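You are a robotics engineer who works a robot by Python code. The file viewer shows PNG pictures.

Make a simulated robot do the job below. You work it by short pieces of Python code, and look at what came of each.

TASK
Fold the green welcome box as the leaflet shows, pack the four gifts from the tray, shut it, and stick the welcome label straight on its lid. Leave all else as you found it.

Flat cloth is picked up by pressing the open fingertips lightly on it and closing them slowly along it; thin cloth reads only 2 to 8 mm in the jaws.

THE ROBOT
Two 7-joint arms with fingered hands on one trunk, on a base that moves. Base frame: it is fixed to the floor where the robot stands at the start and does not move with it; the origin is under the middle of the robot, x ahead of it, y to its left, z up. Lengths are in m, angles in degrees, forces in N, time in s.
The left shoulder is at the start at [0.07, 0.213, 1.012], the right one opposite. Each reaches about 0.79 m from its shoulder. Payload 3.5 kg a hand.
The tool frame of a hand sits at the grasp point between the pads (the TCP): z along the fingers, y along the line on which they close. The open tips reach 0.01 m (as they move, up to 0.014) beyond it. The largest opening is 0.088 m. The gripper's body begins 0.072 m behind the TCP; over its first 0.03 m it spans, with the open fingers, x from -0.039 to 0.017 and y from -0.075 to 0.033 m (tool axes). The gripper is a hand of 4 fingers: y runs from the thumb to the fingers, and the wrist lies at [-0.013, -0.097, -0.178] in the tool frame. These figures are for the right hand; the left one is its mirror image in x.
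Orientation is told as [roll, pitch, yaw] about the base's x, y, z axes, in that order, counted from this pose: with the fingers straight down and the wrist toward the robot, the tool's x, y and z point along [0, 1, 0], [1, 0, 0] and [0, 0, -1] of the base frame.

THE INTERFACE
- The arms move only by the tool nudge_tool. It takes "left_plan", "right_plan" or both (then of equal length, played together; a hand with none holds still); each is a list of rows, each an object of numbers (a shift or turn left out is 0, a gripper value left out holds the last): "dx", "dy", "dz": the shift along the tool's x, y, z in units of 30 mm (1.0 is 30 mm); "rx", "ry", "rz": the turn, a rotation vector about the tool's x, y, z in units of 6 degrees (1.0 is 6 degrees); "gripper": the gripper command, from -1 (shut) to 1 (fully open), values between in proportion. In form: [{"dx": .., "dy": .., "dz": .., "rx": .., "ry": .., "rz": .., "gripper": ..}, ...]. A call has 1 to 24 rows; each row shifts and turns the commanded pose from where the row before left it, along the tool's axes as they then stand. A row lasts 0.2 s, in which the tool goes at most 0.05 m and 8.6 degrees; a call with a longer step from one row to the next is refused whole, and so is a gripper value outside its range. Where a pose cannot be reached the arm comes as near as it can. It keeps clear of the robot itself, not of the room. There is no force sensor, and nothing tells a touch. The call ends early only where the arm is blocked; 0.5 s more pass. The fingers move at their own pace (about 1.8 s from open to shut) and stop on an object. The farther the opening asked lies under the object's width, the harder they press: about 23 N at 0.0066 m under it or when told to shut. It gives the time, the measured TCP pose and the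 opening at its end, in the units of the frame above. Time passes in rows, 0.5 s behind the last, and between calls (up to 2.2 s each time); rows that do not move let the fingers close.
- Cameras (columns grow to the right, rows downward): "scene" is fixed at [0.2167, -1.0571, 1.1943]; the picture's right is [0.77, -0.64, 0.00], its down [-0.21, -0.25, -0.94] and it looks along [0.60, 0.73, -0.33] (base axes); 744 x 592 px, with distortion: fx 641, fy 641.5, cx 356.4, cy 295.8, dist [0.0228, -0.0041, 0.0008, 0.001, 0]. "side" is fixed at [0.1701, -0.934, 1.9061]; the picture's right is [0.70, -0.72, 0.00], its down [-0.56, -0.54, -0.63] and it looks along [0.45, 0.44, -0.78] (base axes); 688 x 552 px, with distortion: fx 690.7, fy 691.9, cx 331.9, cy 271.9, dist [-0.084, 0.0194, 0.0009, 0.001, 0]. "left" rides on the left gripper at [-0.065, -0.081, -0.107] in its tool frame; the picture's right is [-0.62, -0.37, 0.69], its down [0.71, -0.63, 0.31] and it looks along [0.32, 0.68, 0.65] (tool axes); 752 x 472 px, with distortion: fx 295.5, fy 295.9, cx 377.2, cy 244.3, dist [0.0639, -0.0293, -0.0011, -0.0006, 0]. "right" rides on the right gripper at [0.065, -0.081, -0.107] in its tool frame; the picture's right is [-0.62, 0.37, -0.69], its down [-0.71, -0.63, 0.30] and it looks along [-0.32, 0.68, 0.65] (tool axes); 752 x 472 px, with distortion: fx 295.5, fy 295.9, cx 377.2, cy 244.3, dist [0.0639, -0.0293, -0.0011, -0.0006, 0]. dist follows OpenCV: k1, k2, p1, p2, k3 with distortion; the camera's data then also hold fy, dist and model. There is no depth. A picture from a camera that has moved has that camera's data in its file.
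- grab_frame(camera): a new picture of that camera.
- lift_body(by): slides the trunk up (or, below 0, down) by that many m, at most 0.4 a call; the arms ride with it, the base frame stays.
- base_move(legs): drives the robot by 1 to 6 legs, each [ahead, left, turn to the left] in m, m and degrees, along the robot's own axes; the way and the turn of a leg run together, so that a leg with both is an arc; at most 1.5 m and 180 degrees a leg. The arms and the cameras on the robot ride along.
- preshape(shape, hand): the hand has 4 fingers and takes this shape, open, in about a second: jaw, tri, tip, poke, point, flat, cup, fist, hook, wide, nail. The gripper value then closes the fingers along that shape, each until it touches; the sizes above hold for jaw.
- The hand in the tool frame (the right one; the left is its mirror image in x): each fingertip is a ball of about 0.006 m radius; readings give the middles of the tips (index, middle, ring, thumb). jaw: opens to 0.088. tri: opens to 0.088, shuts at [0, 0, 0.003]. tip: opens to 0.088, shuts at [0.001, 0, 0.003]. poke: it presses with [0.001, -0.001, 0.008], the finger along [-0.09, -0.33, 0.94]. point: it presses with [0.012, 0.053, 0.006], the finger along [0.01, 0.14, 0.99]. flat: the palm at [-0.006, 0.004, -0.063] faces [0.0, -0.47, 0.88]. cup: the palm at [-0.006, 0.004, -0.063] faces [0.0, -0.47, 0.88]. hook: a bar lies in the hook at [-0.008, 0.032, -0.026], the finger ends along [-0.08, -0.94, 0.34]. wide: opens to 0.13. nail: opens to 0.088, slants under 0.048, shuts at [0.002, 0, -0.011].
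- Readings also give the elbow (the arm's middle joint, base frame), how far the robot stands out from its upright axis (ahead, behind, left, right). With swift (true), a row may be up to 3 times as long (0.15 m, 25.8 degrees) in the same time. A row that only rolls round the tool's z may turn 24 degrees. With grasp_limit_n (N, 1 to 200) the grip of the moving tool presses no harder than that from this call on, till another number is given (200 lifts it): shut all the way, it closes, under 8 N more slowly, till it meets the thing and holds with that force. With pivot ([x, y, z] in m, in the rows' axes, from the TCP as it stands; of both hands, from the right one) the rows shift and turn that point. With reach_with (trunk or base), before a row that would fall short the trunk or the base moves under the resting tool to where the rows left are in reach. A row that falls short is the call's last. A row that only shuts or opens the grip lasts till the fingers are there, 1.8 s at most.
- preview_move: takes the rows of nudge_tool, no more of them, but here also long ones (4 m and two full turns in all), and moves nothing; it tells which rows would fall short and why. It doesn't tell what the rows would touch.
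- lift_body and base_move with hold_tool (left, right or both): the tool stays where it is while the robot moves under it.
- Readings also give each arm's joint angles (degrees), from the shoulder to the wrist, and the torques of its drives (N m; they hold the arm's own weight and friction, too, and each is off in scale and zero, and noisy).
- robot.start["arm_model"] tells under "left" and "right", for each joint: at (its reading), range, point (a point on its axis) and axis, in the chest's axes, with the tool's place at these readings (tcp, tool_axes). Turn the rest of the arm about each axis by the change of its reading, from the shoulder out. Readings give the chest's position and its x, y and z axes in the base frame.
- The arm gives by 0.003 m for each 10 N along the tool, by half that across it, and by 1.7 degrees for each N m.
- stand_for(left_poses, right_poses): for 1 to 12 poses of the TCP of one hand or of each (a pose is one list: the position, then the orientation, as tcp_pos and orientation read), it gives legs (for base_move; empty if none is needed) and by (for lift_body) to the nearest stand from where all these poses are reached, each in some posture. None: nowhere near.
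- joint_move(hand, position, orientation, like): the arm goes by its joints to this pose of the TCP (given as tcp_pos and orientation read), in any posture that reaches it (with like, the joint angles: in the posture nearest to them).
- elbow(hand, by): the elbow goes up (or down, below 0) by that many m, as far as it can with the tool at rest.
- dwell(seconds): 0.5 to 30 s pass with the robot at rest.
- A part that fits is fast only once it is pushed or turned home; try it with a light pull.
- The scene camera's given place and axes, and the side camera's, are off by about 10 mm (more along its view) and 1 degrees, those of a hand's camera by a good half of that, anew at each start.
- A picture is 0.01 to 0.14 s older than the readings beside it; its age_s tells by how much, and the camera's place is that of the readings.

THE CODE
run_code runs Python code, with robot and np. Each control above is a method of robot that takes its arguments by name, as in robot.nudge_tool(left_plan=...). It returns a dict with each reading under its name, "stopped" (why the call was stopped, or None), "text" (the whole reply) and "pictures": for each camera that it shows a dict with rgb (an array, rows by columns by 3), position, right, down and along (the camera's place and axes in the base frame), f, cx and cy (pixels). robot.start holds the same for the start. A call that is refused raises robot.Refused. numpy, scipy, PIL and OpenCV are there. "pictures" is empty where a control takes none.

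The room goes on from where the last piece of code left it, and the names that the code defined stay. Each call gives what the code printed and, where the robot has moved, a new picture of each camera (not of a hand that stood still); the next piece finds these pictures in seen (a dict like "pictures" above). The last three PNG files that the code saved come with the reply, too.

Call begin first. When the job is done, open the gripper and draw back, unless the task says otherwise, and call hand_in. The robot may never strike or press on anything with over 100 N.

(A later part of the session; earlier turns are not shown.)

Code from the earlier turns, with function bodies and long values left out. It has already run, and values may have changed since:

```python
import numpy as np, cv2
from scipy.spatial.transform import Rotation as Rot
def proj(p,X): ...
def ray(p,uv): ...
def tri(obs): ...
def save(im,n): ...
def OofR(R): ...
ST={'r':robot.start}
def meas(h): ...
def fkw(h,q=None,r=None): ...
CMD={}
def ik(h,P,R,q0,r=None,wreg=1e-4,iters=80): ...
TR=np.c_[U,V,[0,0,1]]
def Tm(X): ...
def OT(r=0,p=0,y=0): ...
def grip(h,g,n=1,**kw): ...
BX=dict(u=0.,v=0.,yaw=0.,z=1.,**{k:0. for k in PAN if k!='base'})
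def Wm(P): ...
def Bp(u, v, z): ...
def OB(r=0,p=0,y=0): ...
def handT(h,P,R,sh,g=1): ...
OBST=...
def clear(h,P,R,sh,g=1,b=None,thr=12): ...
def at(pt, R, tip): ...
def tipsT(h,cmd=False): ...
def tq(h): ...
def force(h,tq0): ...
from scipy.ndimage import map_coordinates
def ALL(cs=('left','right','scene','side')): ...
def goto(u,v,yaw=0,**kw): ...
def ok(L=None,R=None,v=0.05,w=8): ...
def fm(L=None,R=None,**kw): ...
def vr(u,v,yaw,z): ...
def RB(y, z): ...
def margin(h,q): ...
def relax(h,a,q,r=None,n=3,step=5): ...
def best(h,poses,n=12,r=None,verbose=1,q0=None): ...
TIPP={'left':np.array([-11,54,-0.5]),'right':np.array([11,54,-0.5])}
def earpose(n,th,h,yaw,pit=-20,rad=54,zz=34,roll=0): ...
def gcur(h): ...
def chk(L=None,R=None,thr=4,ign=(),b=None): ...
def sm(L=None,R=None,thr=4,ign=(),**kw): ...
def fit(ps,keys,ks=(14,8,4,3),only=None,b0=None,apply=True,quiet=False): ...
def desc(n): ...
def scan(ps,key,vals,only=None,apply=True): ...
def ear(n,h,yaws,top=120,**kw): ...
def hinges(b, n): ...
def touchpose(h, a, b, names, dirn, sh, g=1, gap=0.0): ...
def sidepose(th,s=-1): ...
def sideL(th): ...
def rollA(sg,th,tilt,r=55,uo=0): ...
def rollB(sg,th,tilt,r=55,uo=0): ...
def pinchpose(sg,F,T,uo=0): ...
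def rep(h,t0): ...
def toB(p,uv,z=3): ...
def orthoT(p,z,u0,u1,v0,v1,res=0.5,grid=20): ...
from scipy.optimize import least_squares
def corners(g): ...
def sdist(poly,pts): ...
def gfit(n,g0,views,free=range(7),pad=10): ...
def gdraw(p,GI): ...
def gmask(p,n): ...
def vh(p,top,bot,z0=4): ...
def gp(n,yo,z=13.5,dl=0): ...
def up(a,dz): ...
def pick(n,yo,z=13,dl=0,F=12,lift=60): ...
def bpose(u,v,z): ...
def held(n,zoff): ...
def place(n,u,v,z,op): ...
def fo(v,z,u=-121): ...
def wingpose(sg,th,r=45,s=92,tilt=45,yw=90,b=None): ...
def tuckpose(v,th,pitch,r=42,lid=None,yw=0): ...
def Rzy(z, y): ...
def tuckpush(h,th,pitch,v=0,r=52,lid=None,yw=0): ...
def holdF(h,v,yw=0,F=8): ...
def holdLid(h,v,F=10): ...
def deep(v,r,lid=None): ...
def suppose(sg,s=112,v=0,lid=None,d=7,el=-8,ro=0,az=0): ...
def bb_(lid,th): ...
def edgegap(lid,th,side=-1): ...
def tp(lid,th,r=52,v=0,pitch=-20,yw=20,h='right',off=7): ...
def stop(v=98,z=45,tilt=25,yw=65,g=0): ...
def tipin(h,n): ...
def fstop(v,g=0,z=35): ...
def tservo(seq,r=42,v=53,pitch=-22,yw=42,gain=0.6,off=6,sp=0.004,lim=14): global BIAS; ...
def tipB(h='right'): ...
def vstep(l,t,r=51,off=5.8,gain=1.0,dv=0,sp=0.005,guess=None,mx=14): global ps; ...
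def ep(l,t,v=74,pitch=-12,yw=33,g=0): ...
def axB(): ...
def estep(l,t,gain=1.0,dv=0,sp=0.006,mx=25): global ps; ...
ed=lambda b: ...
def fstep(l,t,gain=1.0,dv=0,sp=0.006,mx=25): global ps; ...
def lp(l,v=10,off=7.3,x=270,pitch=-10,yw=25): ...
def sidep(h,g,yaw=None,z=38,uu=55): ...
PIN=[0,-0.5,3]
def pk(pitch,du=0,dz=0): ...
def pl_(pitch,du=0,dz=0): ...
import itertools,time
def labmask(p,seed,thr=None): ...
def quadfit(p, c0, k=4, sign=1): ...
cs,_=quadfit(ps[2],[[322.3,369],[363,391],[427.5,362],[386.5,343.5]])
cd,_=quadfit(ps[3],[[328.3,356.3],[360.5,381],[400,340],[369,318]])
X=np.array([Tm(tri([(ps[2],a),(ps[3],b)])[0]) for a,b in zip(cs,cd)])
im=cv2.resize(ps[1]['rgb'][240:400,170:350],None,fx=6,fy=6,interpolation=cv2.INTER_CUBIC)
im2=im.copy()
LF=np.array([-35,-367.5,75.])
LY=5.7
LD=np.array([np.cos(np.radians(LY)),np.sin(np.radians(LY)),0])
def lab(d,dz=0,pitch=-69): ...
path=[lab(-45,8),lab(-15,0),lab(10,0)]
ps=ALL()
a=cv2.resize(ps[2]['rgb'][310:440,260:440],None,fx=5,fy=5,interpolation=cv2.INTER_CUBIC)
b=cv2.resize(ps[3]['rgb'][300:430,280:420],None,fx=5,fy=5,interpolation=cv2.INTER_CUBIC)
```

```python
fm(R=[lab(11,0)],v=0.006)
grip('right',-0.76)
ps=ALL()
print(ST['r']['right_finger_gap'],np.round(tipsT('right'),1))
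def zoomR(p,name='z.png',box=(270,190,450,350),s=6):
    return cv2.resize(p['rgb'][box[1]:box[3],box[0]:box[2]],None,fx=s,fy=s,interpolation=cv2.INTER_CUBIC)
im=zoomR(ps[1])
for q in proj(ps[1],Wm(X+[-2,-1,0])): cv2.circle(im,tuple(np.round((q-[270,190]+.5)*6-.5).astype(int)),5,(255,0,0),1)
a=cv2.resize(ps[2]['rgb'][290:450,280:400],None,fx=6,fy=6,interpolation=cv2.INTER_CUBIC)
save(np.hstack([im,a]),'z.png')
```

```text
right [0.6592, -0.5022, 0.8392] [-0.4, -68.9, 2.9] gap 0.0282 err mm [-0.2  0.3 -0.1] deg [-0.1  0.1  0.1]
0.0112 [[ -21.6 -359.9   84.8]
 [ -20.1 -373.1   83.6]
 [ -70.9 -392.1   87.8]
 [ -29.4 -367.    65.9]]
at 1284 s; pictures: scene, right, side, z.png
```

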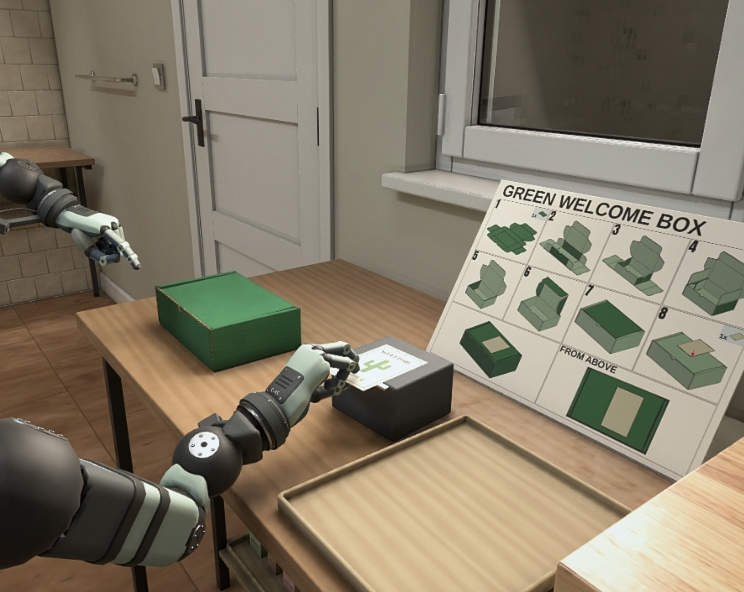

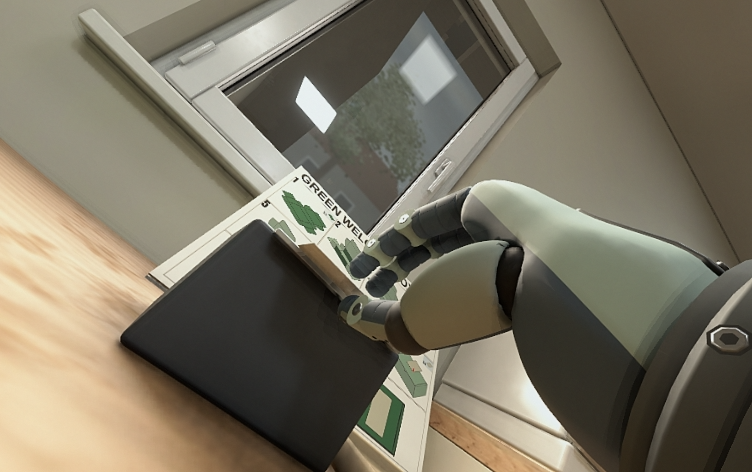

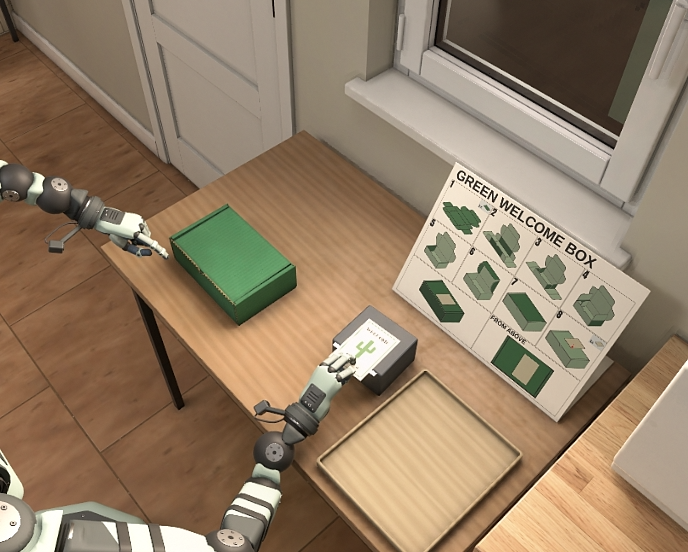

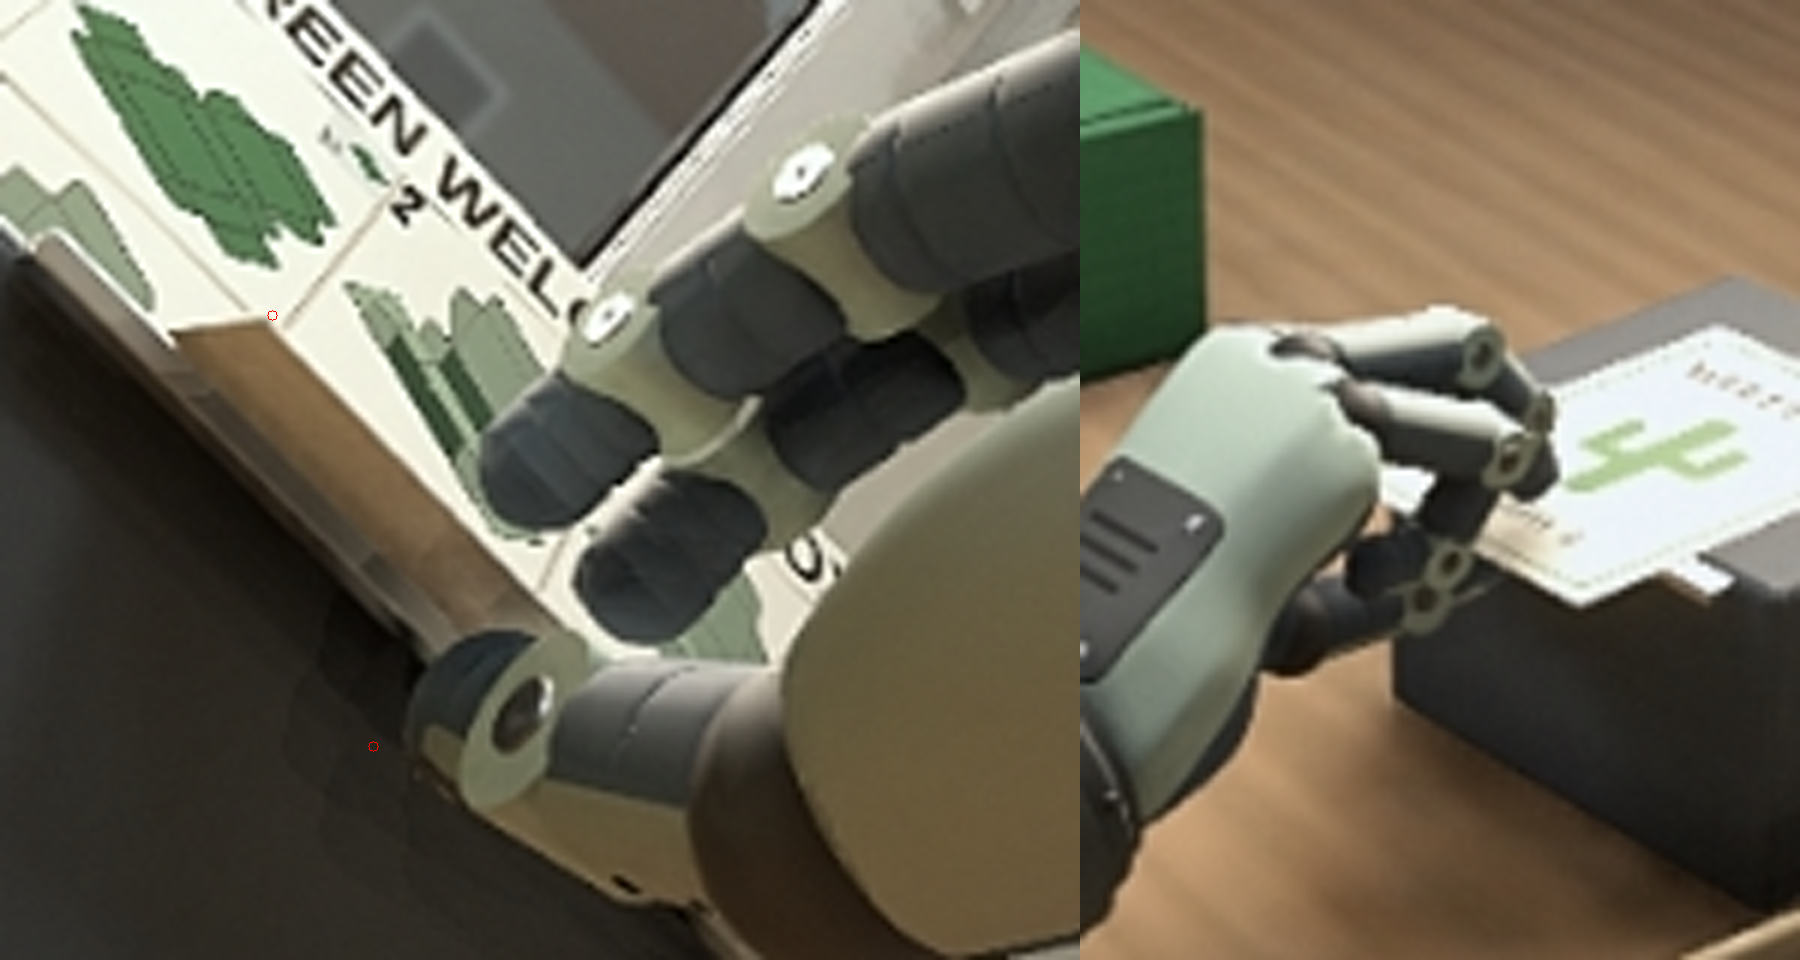

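```python
fm(R=[lab(13.5,0)],v=0.004)
t0=tq('right')
grip('right',-1,grasp_limit_n=15);grip('right',-1,n=2)
ps=ALL()
print(ST['r']['right_finger_gap'],np.round(tipsT('right'),1),force('right',t0))
im=zoomR(ps[1])
for q in proj(ps[1],Wm(X+[-2,-1,0])): cv2.circle(im,tuple(np.round((q-[270,190]+.5)*6-.5).astype(int)),5,(255,0,0),1)
a=cv2.resize(ps[2]['rgb'][290:450,310:450],None,fx=6,fy=6,interpolation=cv2.INTER_CUBIC)
save(np.hstack([im,a]),'z.png')
```

```text
right [0.6623, -0.5022, 0.8387] [-0.4, -68.7, 3.0] gap 0.0101 err mm [ 0.4  0.2 -0.6] deg [-0.2  0.3  0.2]
0.0003 [[ -19.  -358.5   79.7]
 [ -18.7 -372.7   80.3]
 [ -71.4 -391.9   89.2]
 [ -22.5 -366.    71.8]] [-0.8023 -0.6459  1.1538]
at 1286 s; pictures: scene, right, side, z.png
```

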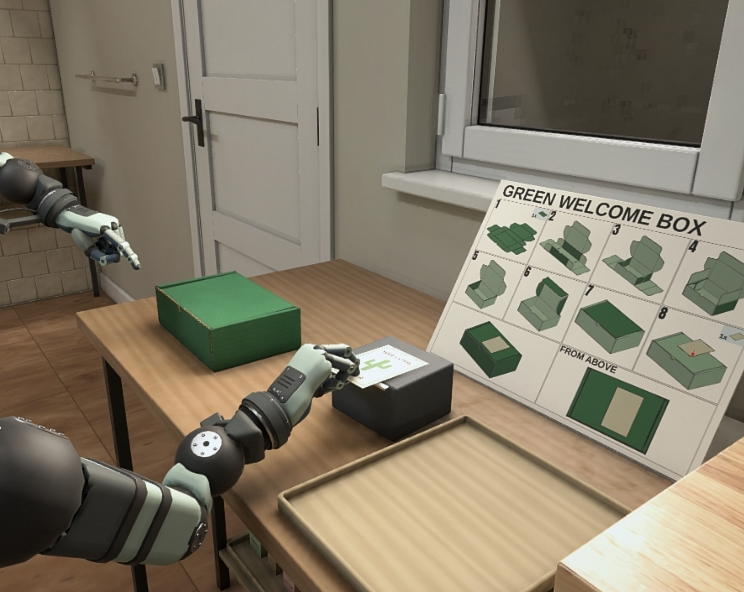

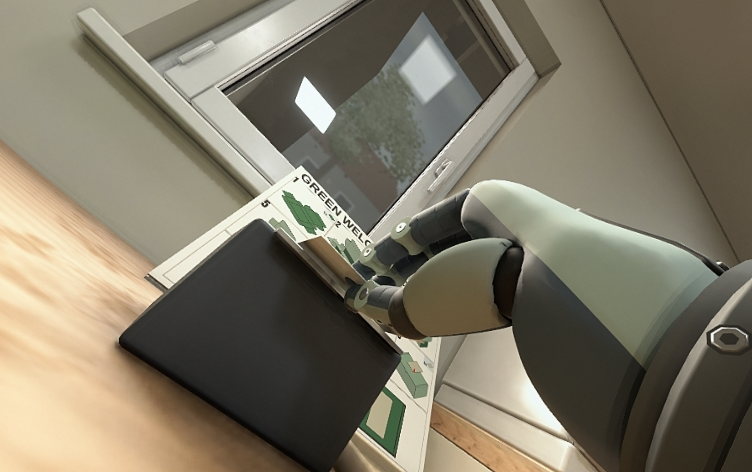

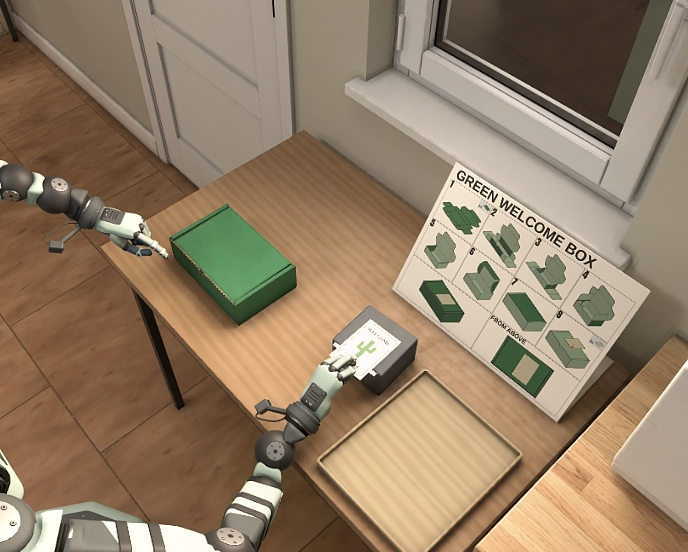

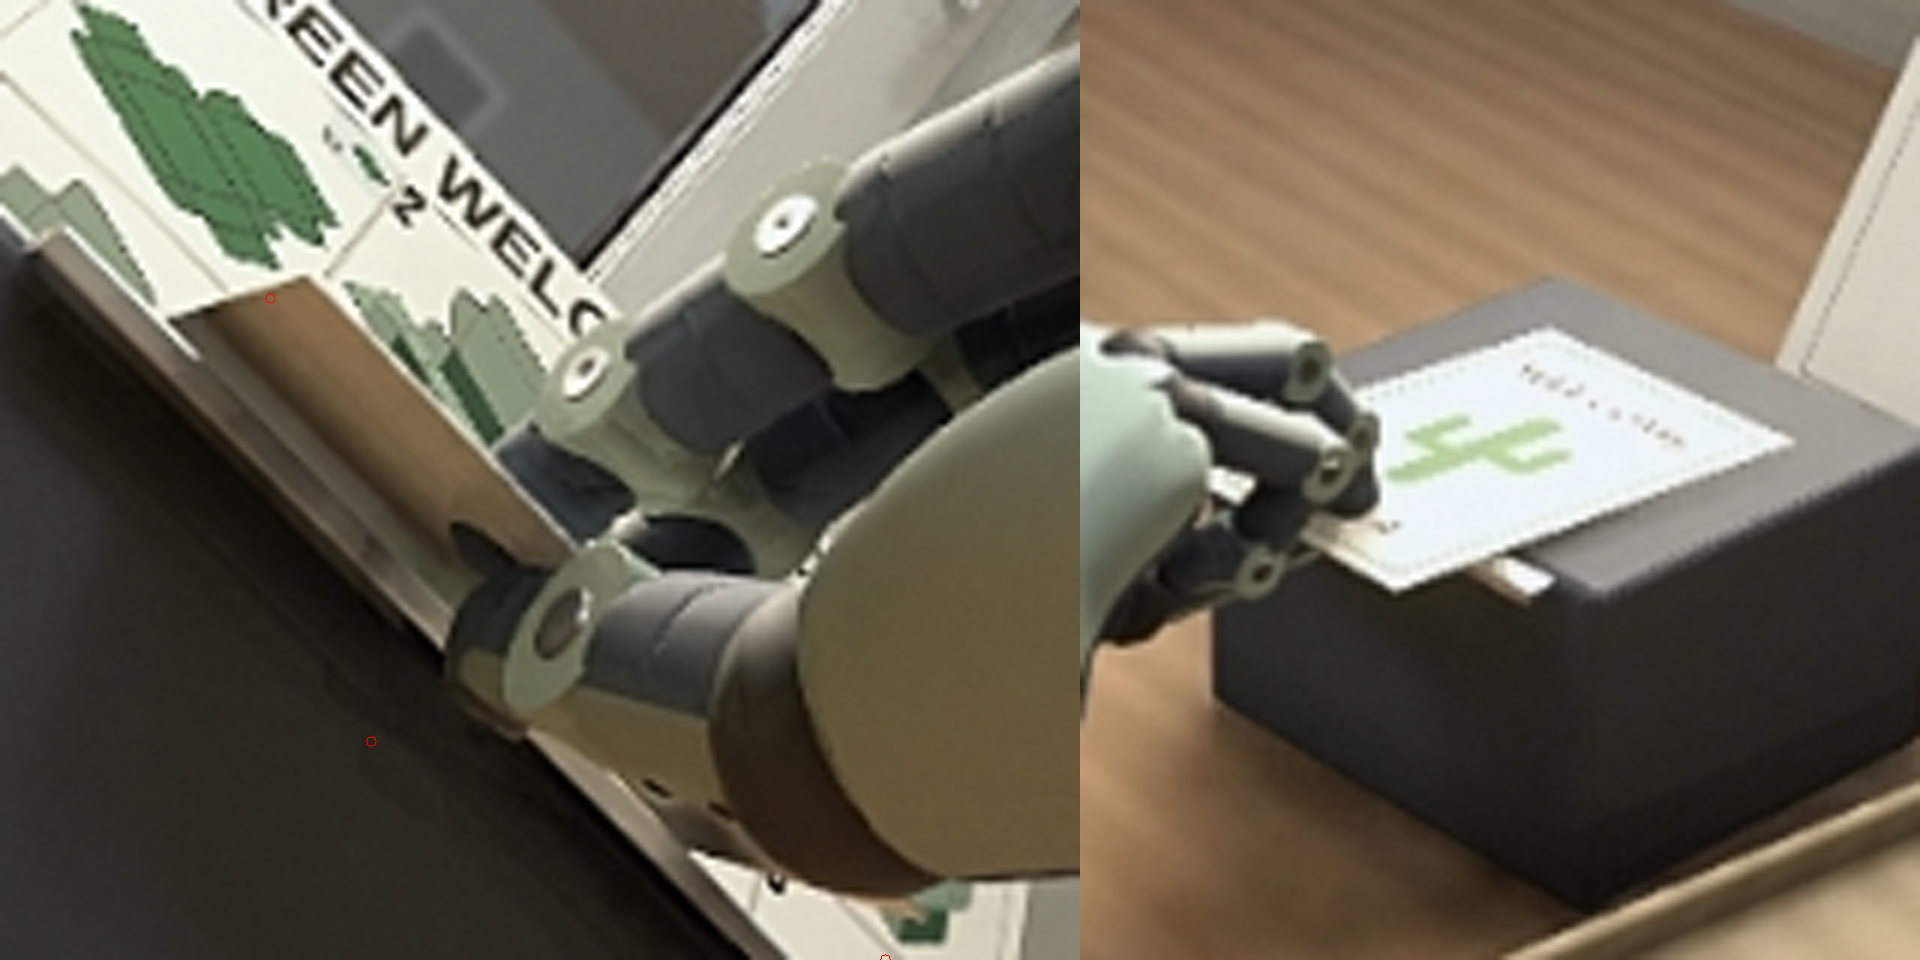

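```python
OBST.pop('label')
fm(R=[lab(12,8),lab(8,20),lab(0,40)],v=0.004)
print(force('right',t0))
ps=ALL()
a=cv2.resize(ps[2]['rgb'][270:430,290:470],None,fx=6,fy=6,interpolation=cv2.INTER_CUBIC)
b=cv2.resize(ps[3]['rgb'][270:430,300:430],None,fx=6,fy=6,interpolation=cv2.INTER_CUBIC)
save(np.hstack([a,b]),'z.png')
```

```text
right [0.6487, -0.5033, 0.8787] [0.4, -69.2, 2.1] gap 0.0003 err mm [ 0.3 -0.4 -0.6] deg [ 0.2 -0.2  0.1]
[-1.685  -1.062  -0.2514]
at 1289 s; pictures: scene, right, side, z.png
```

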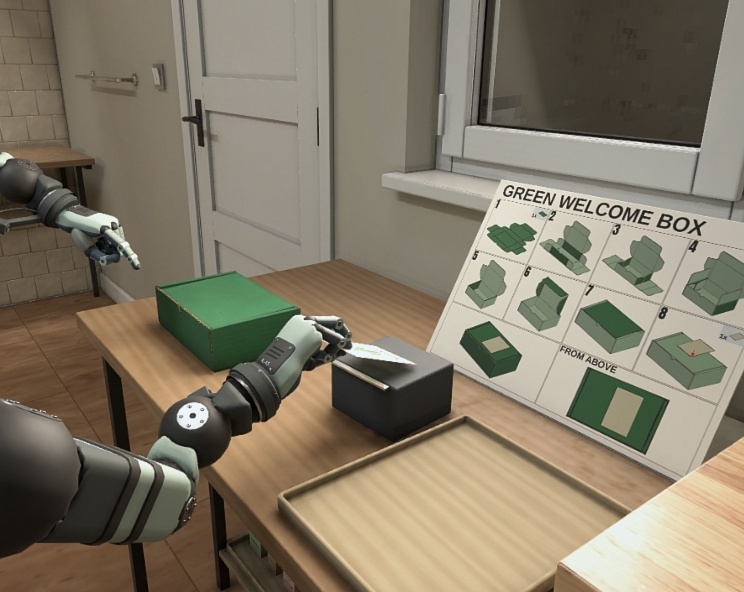

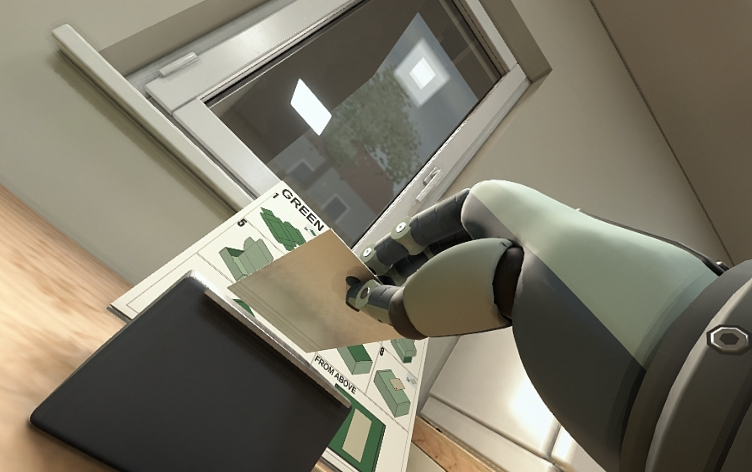

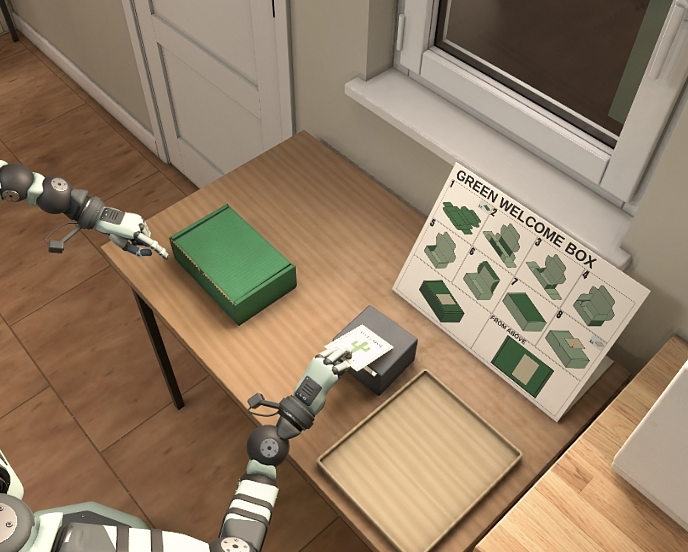

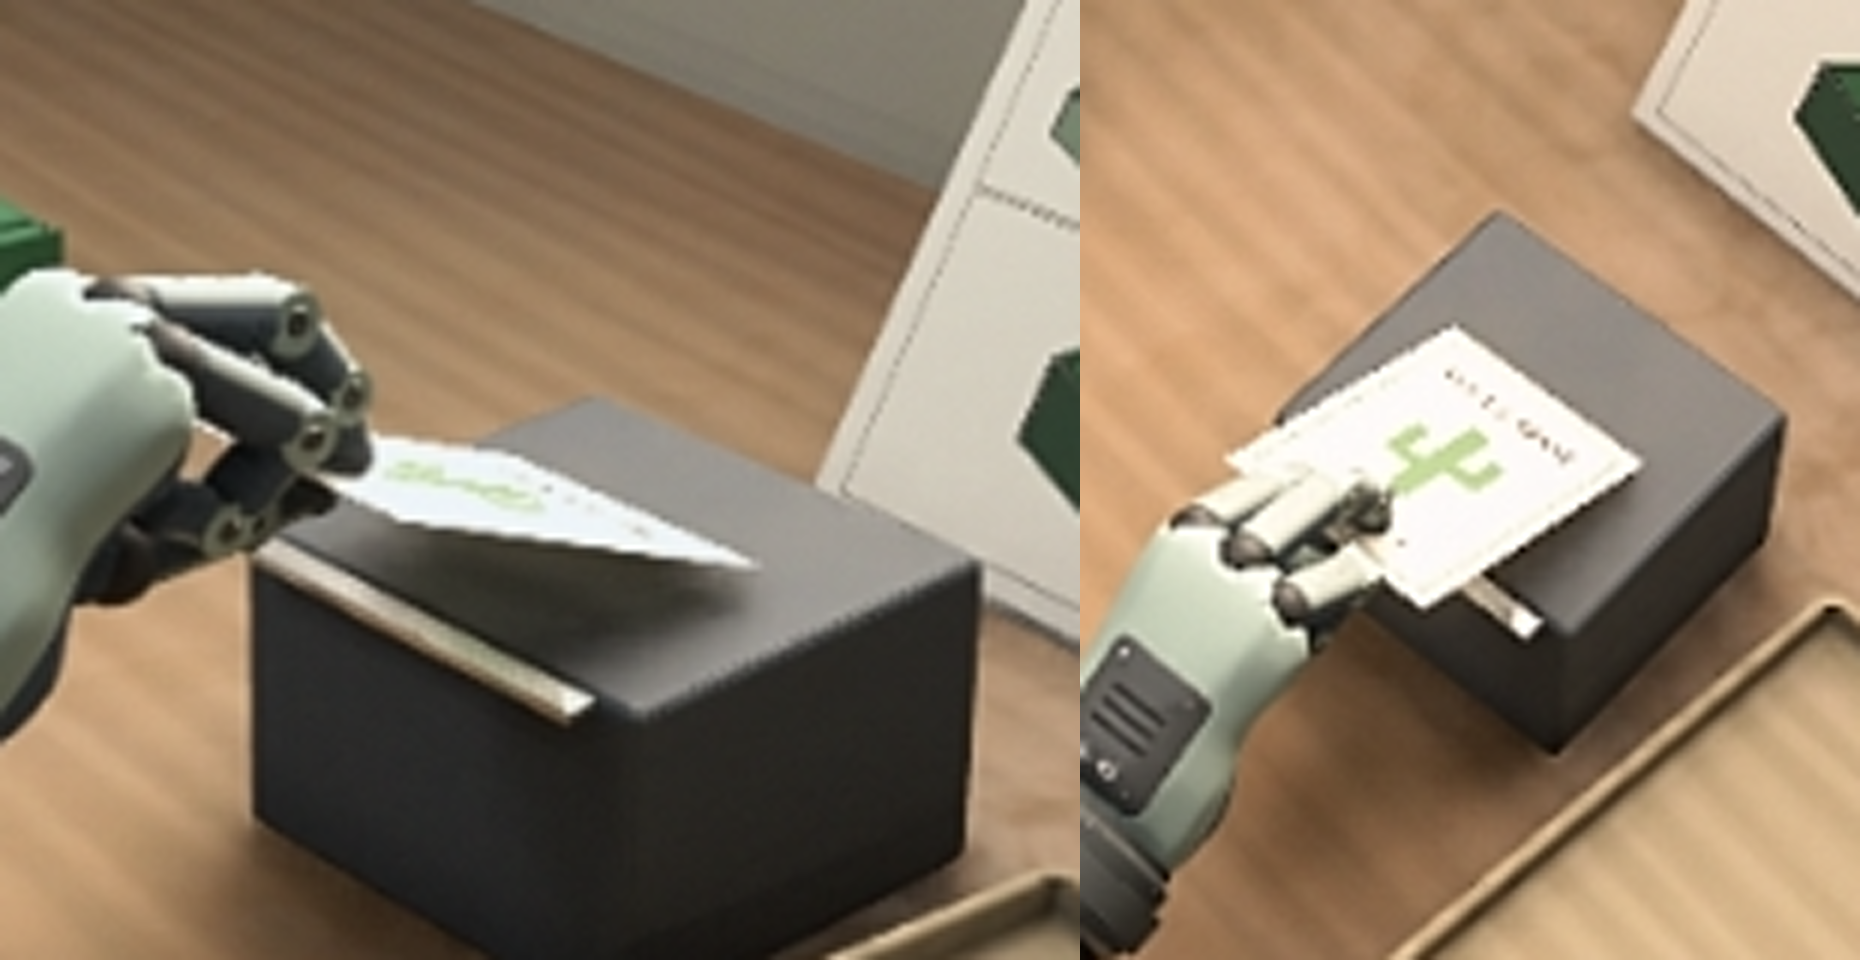

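```python
fm(R=[lab(-10,80)],v=0.01)
ps=ALL()
LW,LL=76.3,114.3
LC=np.array([[-LL/2,LW/2,0],[-LL/2,-LW/2,0],[LL/2,-LW/2,0],[LL/2,LW/2,0]])  # nearL nearR farR farL
def labX(x,Q=LC): return Rot.from_euler('xyz',x[3:6],degrees=True).apply(Q)+x[:3]   # table frame
def hand_pts_mask(p,Xs,hands=('left','right'),mar=2.0):
    o=Tm(p['position']);vis=np.ones(len(Xs),bool)
    for h in hands:
        Q,r,n=handT(h,*meas(h),ST['r'][h+'_shape'],gcur(h))
        keep=np.linalg.norm(Q-o,axis=1)>r+8;Q,r=Q[keep],r[keep]
        d=Xs-o;L=np.linalg.norm(d,axis=1);d=d/L[:,None];t=np.clip((Q-o)@d.T,0,L[None]);dist=np.linalg.norm(o+t[...,None]*d[None]-Q[:,None],axis=-1)
        vis&=(dist>r[:,None]+mar).all(0)
    return vis
def labfit(ps,x0,ks=(10,5,2.5),free=(0,1,2,3,4,5),wts=None,quiet=False,size=False):
    x=np.array(x0,float);ts=np.linspace(.05,.95,24)
    Q=np.vstack([LC[i]+(LC[(i+1)%4]-LC[i])*ts[:,None] for i in range(4)]);D=np.repeat([(LC[(i+1)%4]-LC[i])/100 for i in range(4)],len(ts),0)
    for K in ks:
        C=[]
        for p in ps:
            Xs=labX(x,Q);uv=proj(p,Wm(Xs));t=proj(p,Wm(labX(x,Q+D)))-uv;t/=np.linalg.norm(t,axis=1,keepdims=True);n=np.c_[-t[:,1],t[:,0]]
            H,Wd=p['rgb'].shape[:2];m=hand_pts_mask(p,Xs)&(uv[:,0]>K)&(uv[:,1]>K)&(uv[:,0]<Wd-K)&(uv[:,1]<H-K)
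            g=cv2.GaussianBlur(p['rgb'].astype(np.float32),(0,0),0.6);s=np.arange(-K,K+.01,.1);P=uv[m,None]+n[m,None]*s[None,:,None]
            I=np.stack([map_coordinates(g[...,c],[P[...,1],P[...,0]],order=3,mode='nearest') for c in range(3)],-1);gr=np.linalg.norm(np.gradient(I,axis=1),axis=-1)*10
            j=(gr*np.exp(-.5*(s/K)**2)).argmax(1);w=np.clip(gr[np.arange(len(j)),j]/20,0,1)
            C.append((m,uv[m]+n[m]*s[j,None],n[m],w*(wts or {}).get(p['name'],1)))
        def f(d):
            xx=x.copy();xx[list(free)]+=d;Xs=Wm(labX(xx,Q))
            return np.concatenate([((proj(p,Xs[c[0]])-c[1])*c[2]).sum(1)*c[3] for p,c in zip(ps,C) if c[0].any()]+[d*0.02])
        so=least_squares(f,np.zeros(len(free)),loss='cauchy',f_scale=max(0.5,K/5));x[list(free)]+=so.x
    if not quiet: print('label',np.round(x,2),'rms',round(float(np.sqrt(np.mean(so.fun**2))),2),'n',[int(c[0].sum()) for c in C],'sd',np.round(0.5*np.sqrt(np.diag(np.linalg.inv(so.jac.T@so.jac))),2))
    return x
def labshow(ps,x,name='lab.png',S=640):
    ims=[]
    for p in ps:
        ts=np.linspace(0,1,14);Q=np.vstack([LC[i]+(LC[(i+1)%4]-LC[i])*ts[:,None] for i in range(4)]);uv=proj(p,Wm(labX(x,Q)))
        c=(uv.max(0)+uv.min(0))/2;h=max(np.ptp(uv,axis=0).max()*0.75,30);s=S/(2*h)
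        M=np.array([[s,0,S/2-s*c[0]],[0,s,S/2-s*c[1]]]);im=cv2.warpAffine(p['rgb'],M,(S,S),flags=cv2.INTER_CUBIC)
        for q in uv: cv2.circle(im,tuple(np.round(M@[*q,1]).astype(int)),1,(255,0,0),-1)
        ims.append(im)
    save(np.hstack(ims),name)
def toolT(h='right',pose=None):
    P,R=pose or meas(h);M=np.eye(4);M[:3,:3]=TR.T@R;M[:3,3]=Tm(P);return M
def x2M(x): M=np.eye(4);M[:3,:3]=Rot.from_euler('xyz',x[3:6],degrees=True).as_matrix();M[:3,3]=x[:3];return M
def M2x(M): return np.r_[M[:3,3],Rot.from_matrix(M[:3,:3]).as_euler('xyz',degrees=True)]
LH=np.eye(4);LH[:3,:3]=np.array([[0,0,1],[1,0,0],[0,1,0]]).T;LH[:3,3]=[0,-0.5,3+LL/2-14]
x0=M2x(toolT()@LH);print(np.round(x0,1))
xa=labfit(ps[1:],x0);xr=labfit(ps[1:2],xa,ks=(4,2.5));xf=labfit(ps[2:],xa,ks=(4,2.5))
labshow(ps[1:],xa)
LH=np.linalg.inv(toolT())@x2M(xa);print(np.round(LH,3))
```

```text
right [0.6398, -0.5013, 0.9185] [0.4, -69.1, 2.1] gap 0.0003 err mm [ 1.4  2.  -0.8] deg [ 0.1 -0.1  0.1]
[  -3.6 -362.3  138.8    0.2   20.9    5.8]
label [  -3.09 -364.26  142.28   -0.03   23.46    5.78] rms 0.52 n [78, 72, 77] sd [0.16 0.09 0.07 0.15 0.08 0.16]
label [  -4.15 -364.34  142.44   -0.49   23.66    5.8 ] rms 0.58 n [77] sd [0.63 0.12 0.11 0.21 0.13 0.14]
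label [  -3.   -363.53  142.01    0.2    23.34    6.03] rms 0.41 n [72, 77] sd [0.29 0.18 0.21 0.22 0.13 0.29]
[[-0.001  1.     0.003 -2.008]
 [-0.045 -0.003  0.999  2.886]
 [ 0.999  0.001  0.045 45.156]
 [ 0.     0.     0.     1.   ]]
at 1290 s; pictures: scene, right, side, lab.png
```

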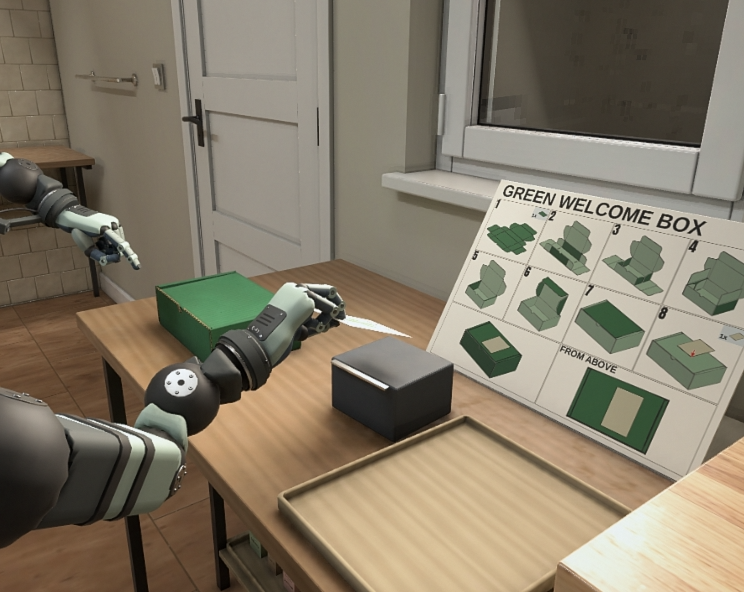

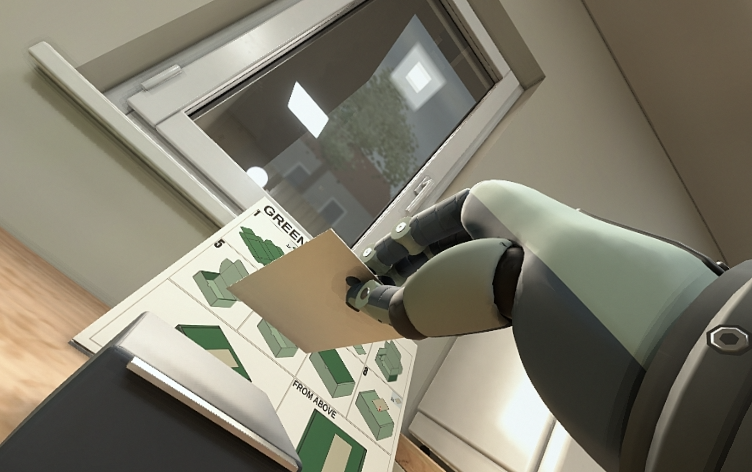

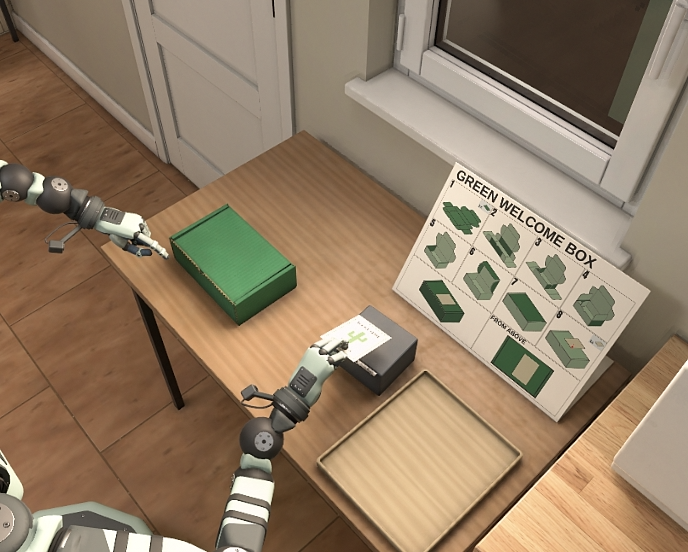

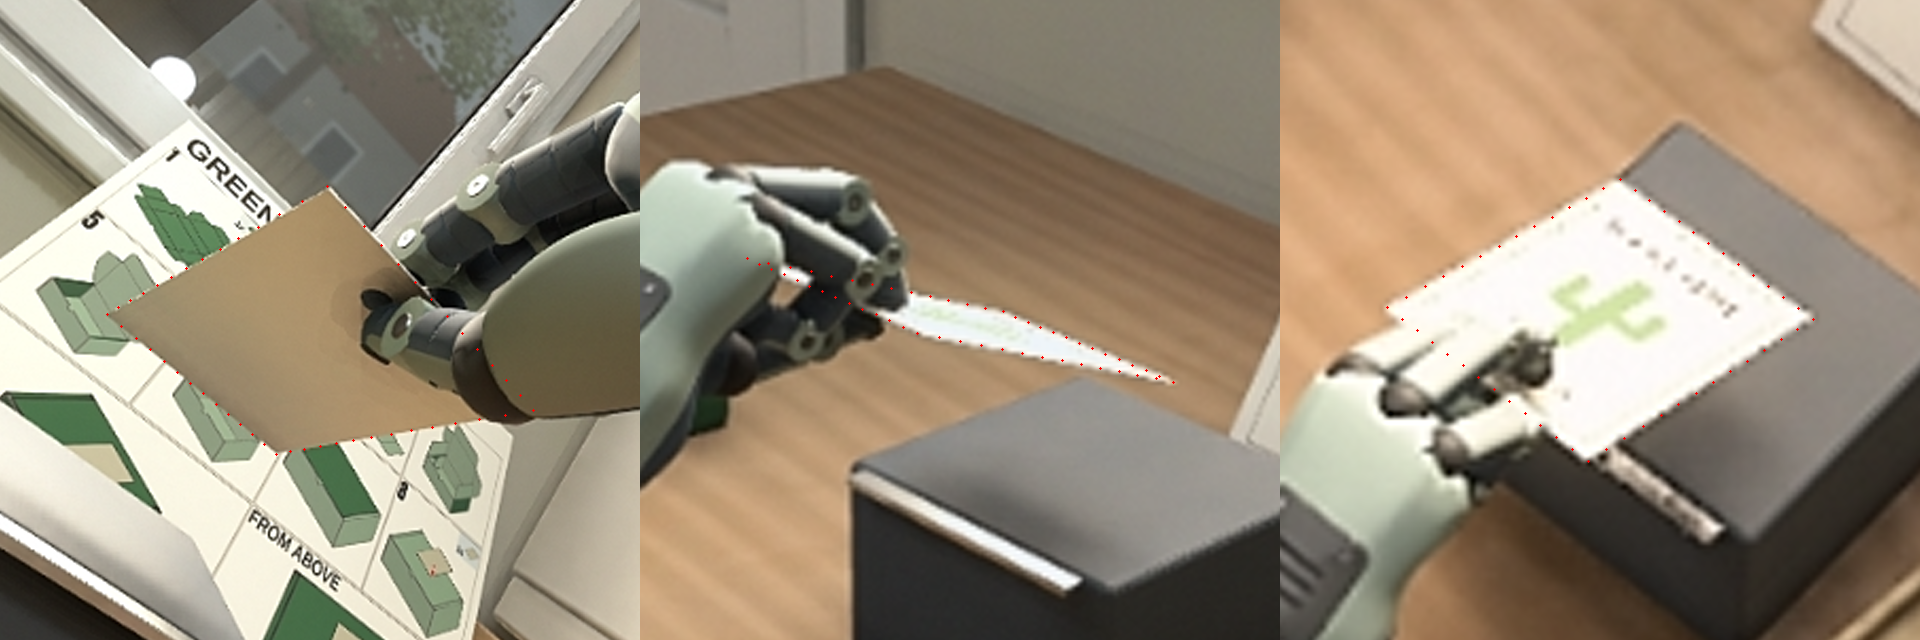

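```python
p=ps[2]
cb=np.array([[672,789],[997,921],[902,1137],[587,982]])/4+[420,170]-0.375
cl=np.array([[791,867],[895,912],[828,1068],[724,1018]])/4+[420,170]-0.375
cl2,_=quadfit(p,cl,k=2.5)
pi=dict(p);pi['rgb']=255-p['rgb'];cb2,_=quadfit(pi,cb,k=2.5)
und=lambda c:(lambda d:np.c_[d@p['right']/(d@p['along']),d@p['down']/(d@p['along'])])(np.array([ray(p,q)[0] for q in c]))
Hh_=cv2.getPerspectiveTransform(und(cb2).astype(np.float32),np.array([[76,117],[76,-117],[-76,-117],[-76,117]],np.float32))
q=cv2.perspectiveTransform(und(cl2)[None].astype(np.float32),Hh_)[0];print(np.round(q,1),q.mean(0))
BX.update(lid=91.3)
bF=fit(ps[2:],['u','v','yaw'],ks=(5,3),apply=False);fit(ps[0:1],['u','v','yaw'],ks=(5,3),apply=False)
def labtarget(tilt,dz=0,du=0,dv=0,dyaw=0,TU=0.5,TV=-18.5):
    # far edge of the label on the lid top, near end raised by tilt
    far=Bp(TU+LL/2+du,TV+dv,0);far[2]=70.5+dz
    M=np.eye(4);M[:3,:3]=Rot.from_euler('xyz',[0,tilt,BX['yaw']+dyaw],degrees=True).as_matrix();M[:3,3]=far-M[:3,:3]@[LL/2,0,0];return M
def poseFor(M):
    Tt=M@np.linalg.inv(LH);return (Wm(Tt[:3,3]),TR@Tt[:3,:3])
for tilt in(24,20,17,14):
    P_=poseFor(labtarget(tilt));print(tilt,np.round(Tm(P_[0])),np.round(OofR(P_[1])),clear('right',*P_,'tri',-1,thr=14))
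def lpress(u,v,z,pitch=-10,yw=-50): return at(Bp(u,v,z),OB(0,pitch,yw),TIPP['left'])
for bu,bv,z in itertools.product((-680,-720),(40,100,160),(1.07,)):
    r=vr(bu,bv,0,z);print(bu,bv,z)
    best('right',[poseFor(labtarget(20,40)),poseFor(labtarget(20)),poseFor(labtarget(20,du=-50))],r=r,n=8)
    best('left',[lpress(40,-18,120),lpress(40,-18,76),lpress(-40,-40,76)],r=r,n=8)
```

```text
[[ 55.7  17.2]
 [ 55.6 -56.5]
 [-56.4 -56.4]
 [-56.5  17.2]] [ -0.4011 -19.6112]
Traceback (most recent call last):
  File "code198", line 11, in <module>
    bF=fit(ps[2:],['u','v','yaw'],ks=(5,3),apply=False);fit(ps[0:1],['u','v','yaw'],ks=(5,3),apply=False)
  File "code53", line 16, in fit
    m=visible(p,X,b,N,oc)&(uv[:,0]>K)&(uv[:,1]>K)&(uv[:,0]<Wd-K)&(uv[:,1]<H-K)
      ~~~~~~~^^^^^^^^^^^^
  File "code21", line 24, in visible
    lo,hi=map(np.array,OBST[k]);t1=(lo-o)/D;t2=(hi-o)/D;tn=np.minimum(t1,t2).max(1);tf=np.maximum(t1,t2).min(1);vis&=~((tn<tf)&(tn>0)&(tn<Ln))
                       ~~~~^^^
KeyError: 'label'
at 1290 s; pictures: none, as the robot has not moved
```

```python
OBST['label']=([30,-370,10],[31,-369,11])
bF=fit(ps[2:],['u','v','yaw'],ks=(5,3),apply=False);fit(ps[0:1],['u','v','yaw'],ks=(5,3),apply=False)
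def labtarget(tilt,dz=0,du=0,dv=0,dyaw=0,TU=0.5,TV=-19):
    far=Bp(TU+LL/2+du,TV+dv,0);far[2]=70.5+dz
    M=np.eye(4);M[:3,:3]=Rot.from_euler('xyz',[0,tilt,BX['yaw']+dyaw],degrees=True).as_matrix();M[:3,3]=far-M[:3,:3]@[LL/2,0,0];return M
def poseFor(M):
    Tt=M@np.linalg.inv(LH);return (Wm(Tt[:3,3]),TR@Tt[:3,:3])
for tilt in(24,20,17,14):
    P_=poseFor(labtarget(tilt));print(tilt,np.round(Tm(P_[0])),np.round(OofR(P_[1])),clear('right',*P_,'tri',-1,thr=14))
def lpress(u,v,z,pitch=-10,yw=-50): return at(Bp(u,v,z),OB(0,pitch,yw),TIPP['left'])
for bu,bv,z in itertools.product((-680,-720),(40,100,160),(1.07,)):
    r=vr(bu,bv,0,z);print(bu,bv,z)
    best('right',[poseFor(labtarget(20,40)),poseFor(labtarget(20)),poseFor(labtarget(20,du=-50))],r=r,n=8)
    best('left',[lpress(40,-18,120),lpress(40,-18,76),lpress(-40,-40,76)],r=r,n=8)
```

```text
fit {'u': '-17.0±0.1', 'v': '-5.0±0.2', 'yaw': '-0.9±0.1'} rms 0.95
fit {'u': '-18.4±0.3', 'v': '-6.2±0.1', 'yaw': '-0.7±0.1'} rms 0.9
24 [-54. -22. 108.] [  0. -69.  -4.] {}
20 [-57. -22. 101.] [  1. -73.  -4.] {'F': (12.8, 'thumb')}
17 [-58. -22.  96.] [  1. -76.  -4.] {'F': (5.9, 'thumb'), 'lid': (8.4, 'thumb'), 'tuck': (8.4, 'thumb')}
14 [-59. -22.  90.] [  1. -79.  -4.] {'F': (-0.8, 'thumb'), 'lid': (1.8, 'thumb'), 'tuck': (1.8, 'thumb'), 'table': (10.5, 'cam')}
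-680 40 1.07
  right 2 [100.   4.  41.  96.  42. 104.   2.] [100.  -2.  25. 103.   6. 113. -20.] 317
  left 32 [ 96.   9.  77.  50.  36. -16. -88.] [ 85.  20.  90.  78.  41.   8. -87.] 285
-680 100 1.07
  right none
  left 20 [ 96.  -2.  70.  39.  32. -19. -81.] [ 84.   9.  92.  70.  42.  11. -87.] 280
-680 160 1.07
  right none
  left 2 [ 97. -18.  39.  24.   9. -33. -49.] [102.  -7.  55.  62.  19.  -4. -55.] 274
-720 40 1.07
  right none
  left 13 [ 96.  -6.  28.  24.  -9. -39. -42.] [100.  11.  58.  67.  19.  -9. -70.] 274
-720 100 1.07
  right none
  left none
-720 160 1.07
  right none
  left none
at 1290 s; pictures: none, as the robot has not moved
```

```python
qR=np.array(ST['r']['right_joint angles']);qL=np.array(ST['r']['left_joint angles']);print(qR,qL)
def score(h,poses,r,q0):
    q=np.array(q0,float);sc=99;el=[]
    for a in poses:
        q,k=ik(h,*a,q,r=r)
        if not k: return -1,q,None
        q=relax(h,a,q,r,n=8);sc=min(sc,margin(h,q));el=Tm(fkw(h,q,r)[2][3])
    return round(sc),np.round(q).astype(int).tolist(),np.round(el).tolist()
PR=[poseFor(labtarget(22,50)),poseFor(labtarget(22,du=-50)),poseFor(labtarget(22,-8))]
PL=[lpress(45,-18,130,-20,-45),lpress(-40,-45,76,-20,-45),lpress(48,-18,76,-20,-45)]
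for bu,bv,yw,z in itertools.product((-650,-700),(60,130),(0,-15,-28),(1.07,0.99)):
    r=vr(bu,bv,yw,z);a=score('right',PR,r,qR);b=score('left',PL,r,[85,20,90,78,41,8,-87])
    if min(a[0],b[0])>8: print(bu,bv,yw,z,a,b)
```

```text
[  69.8   48.1   70.3   94.8  -64.    29.8 -119.7] [113.4  69.   57.  108.9  19.8 -12.2 -93. ]
-650 60 -15 1.07 (11, [41, 6, 95, 78, -64, 16, -152], [-444.0, -216.0, 86.0]) (35, [78, 44, 92, 89, 25, 16, -90], [-256.0, 368.0, 260.0])
-650 60 -28 1.07 (14, [45, -9, 88, 62, -58, 14, -142], [-470.0, -190.0, 104.0]) (23, [67, 66, 103, 102, 25, 20, -90], [-242.0, 378.0, 256.0])
-650 60 -28 0.99 (15, [57, -6, 84, 76, -60, 30, -143], [-441.0, -226.0, 69.0]) (20, [80, 67, 105, 105, 40, 18, -81], [-238.0, 379.0, 209.0])
-650 130 0 1.07 (9, [30, 33, 109, 99, -66, 15, -154], [-435.0, -221.0, 87.0]) (29, [79, 6, 92, 58, 27, 11, -95], [-284.0, 346.0, 252.0])
-650 130 -15 1.07 (17, [41, 17, 99, 85, -59, 14, -148], [-462.0, -202.0, 91.0]) (43, [79, 33, 91, 82, 26, 20, -87], [-237.0, 380.0, 258.0])
-650 130 -15 0.99 (12, [52, 21, 94, 97, -61, 28, -150], [-434.0, -230.0, 55.0]) (40, [100, 32, 74, 86, 28, 14, -69], [-235.0, 378.0, 267.0])
-650 130 -28 1.07 (24, [48, 2, 88, 69, -55, 14, -137], [-480.0, -178.0, 110.0]) (30, [72, 54, 99, 96, 27, 25, -87], [-214.0, 393.0, 251.0])
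-650 130 -28 0.99 (22, [58, 6, 87, 83, -54, 27, -139], [-461.0, -211.0, 72.0]) (27, [89, 55, 93, 99, 38, 22, -75], [-208.0, 394.0, 225.0])
-700 60 0 1.07 (10, [37, 18, 109, 82, -63, 15, -153], [-444.0, -217.0, 82.0]) (31, [83, 8, 83, 46, 23, -6, -94], [-332.0, 286.0, 269.0])
-700 60 -15 1.07 (19, [48, 0, 92, 61, -61, 17, -139], [-462.0, -194.0, 112.0]) (47, [83, 38, 84, 73, 22, 6, -89], [-291.0, 335.0, 274.0])
-700 60 -15 0.99 (15, [56, 5, 93, 76, -59, 29, -145], [-443.0, -225.0, 64.0]) (44, [101, 37, 70, 77, 23, 1, -75], [-292.0, 336.0, 267.0])
-700 60 -28 0.99 (11, [62, -12, 83, 58, -52, 28, -129], [-473.0, -198.0, 91.0]) (31, [97, 62, 81, 91, 31, 8, -81], [-274.0, 356.0, 242.0])
-700 130 0 1.07 (16, [35, 29, 112, 87, -59, 14, -147], [-462.0, -202.0, 91.0]) (15, [85, -8, 69, 29, 17, -12, -80], [-339.0, 275.0, 273.0])
-700 130 0 0.99 (12, [48, 36, 103, 99, -62, 29, -149], [-432.0, -231.0, 60.0]) (18, [94, -5, 76, 36, 27, -11, -81], [-334.0, 292.0, 240.0])
-700 130 -15 1.07 (24, [45, 11, 102, 70, -53, 11, -140], [-485.0, -175.0, 102.0]) (49, [80, 26, 91, 64, 25, 10, -91], [-281.0, 347.0, 260.0])
-700 130 -15 0.99 (21, [55, 16, 96, 83, -53, 26, -141], [-463.0, -210.0, 65.0]) (50, [92, 27, 87, 68, 32, 7, -82], [-278.0, 352.0, 235.0])
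-700 130 -28 1.07 (15, [52, -8, 88, 48, -51, 10, -125], [-501.0, -137.0, 130.0]) (41, [89, 49, 73, 83, 17, 13, -79], [-248.0, 362.0, 297.0])
-700 130 -28 0.99 (22, [64, -1, 83, 65, -50, 26, -124], [-484.0, -184.0, 97.0]) (38, [103, 49, 69, 86, 26, 10, -72], [-252.0, 368.0, 266.0])
at 1290 s; pictures: none, as the robot has not moved
```

```python
goto(-690,130,-15)
print(np.round(Tm(CMD['right'][0])),np.round(Tm(CMD['left'][0])))
pr=[at([-85,-150,160],OT(0,-69,-3),PIN),poseFor(labtarget(23,35))]
pl=[lpress(20,130,150,-20,-50)]
print(chk(L=pl,R=pr,thr=10),ok(L=pl,R=pr))
print(ok(R=pr+[poseFor(labtarget(23,-10))]))
```

```text
base [-650.1573  130.7002  -14.9166] None
[ -78. -243.  156.] [-88. 201. 122.]
{} True
True
at 1293 s; pictures: scene, right, left, side
```

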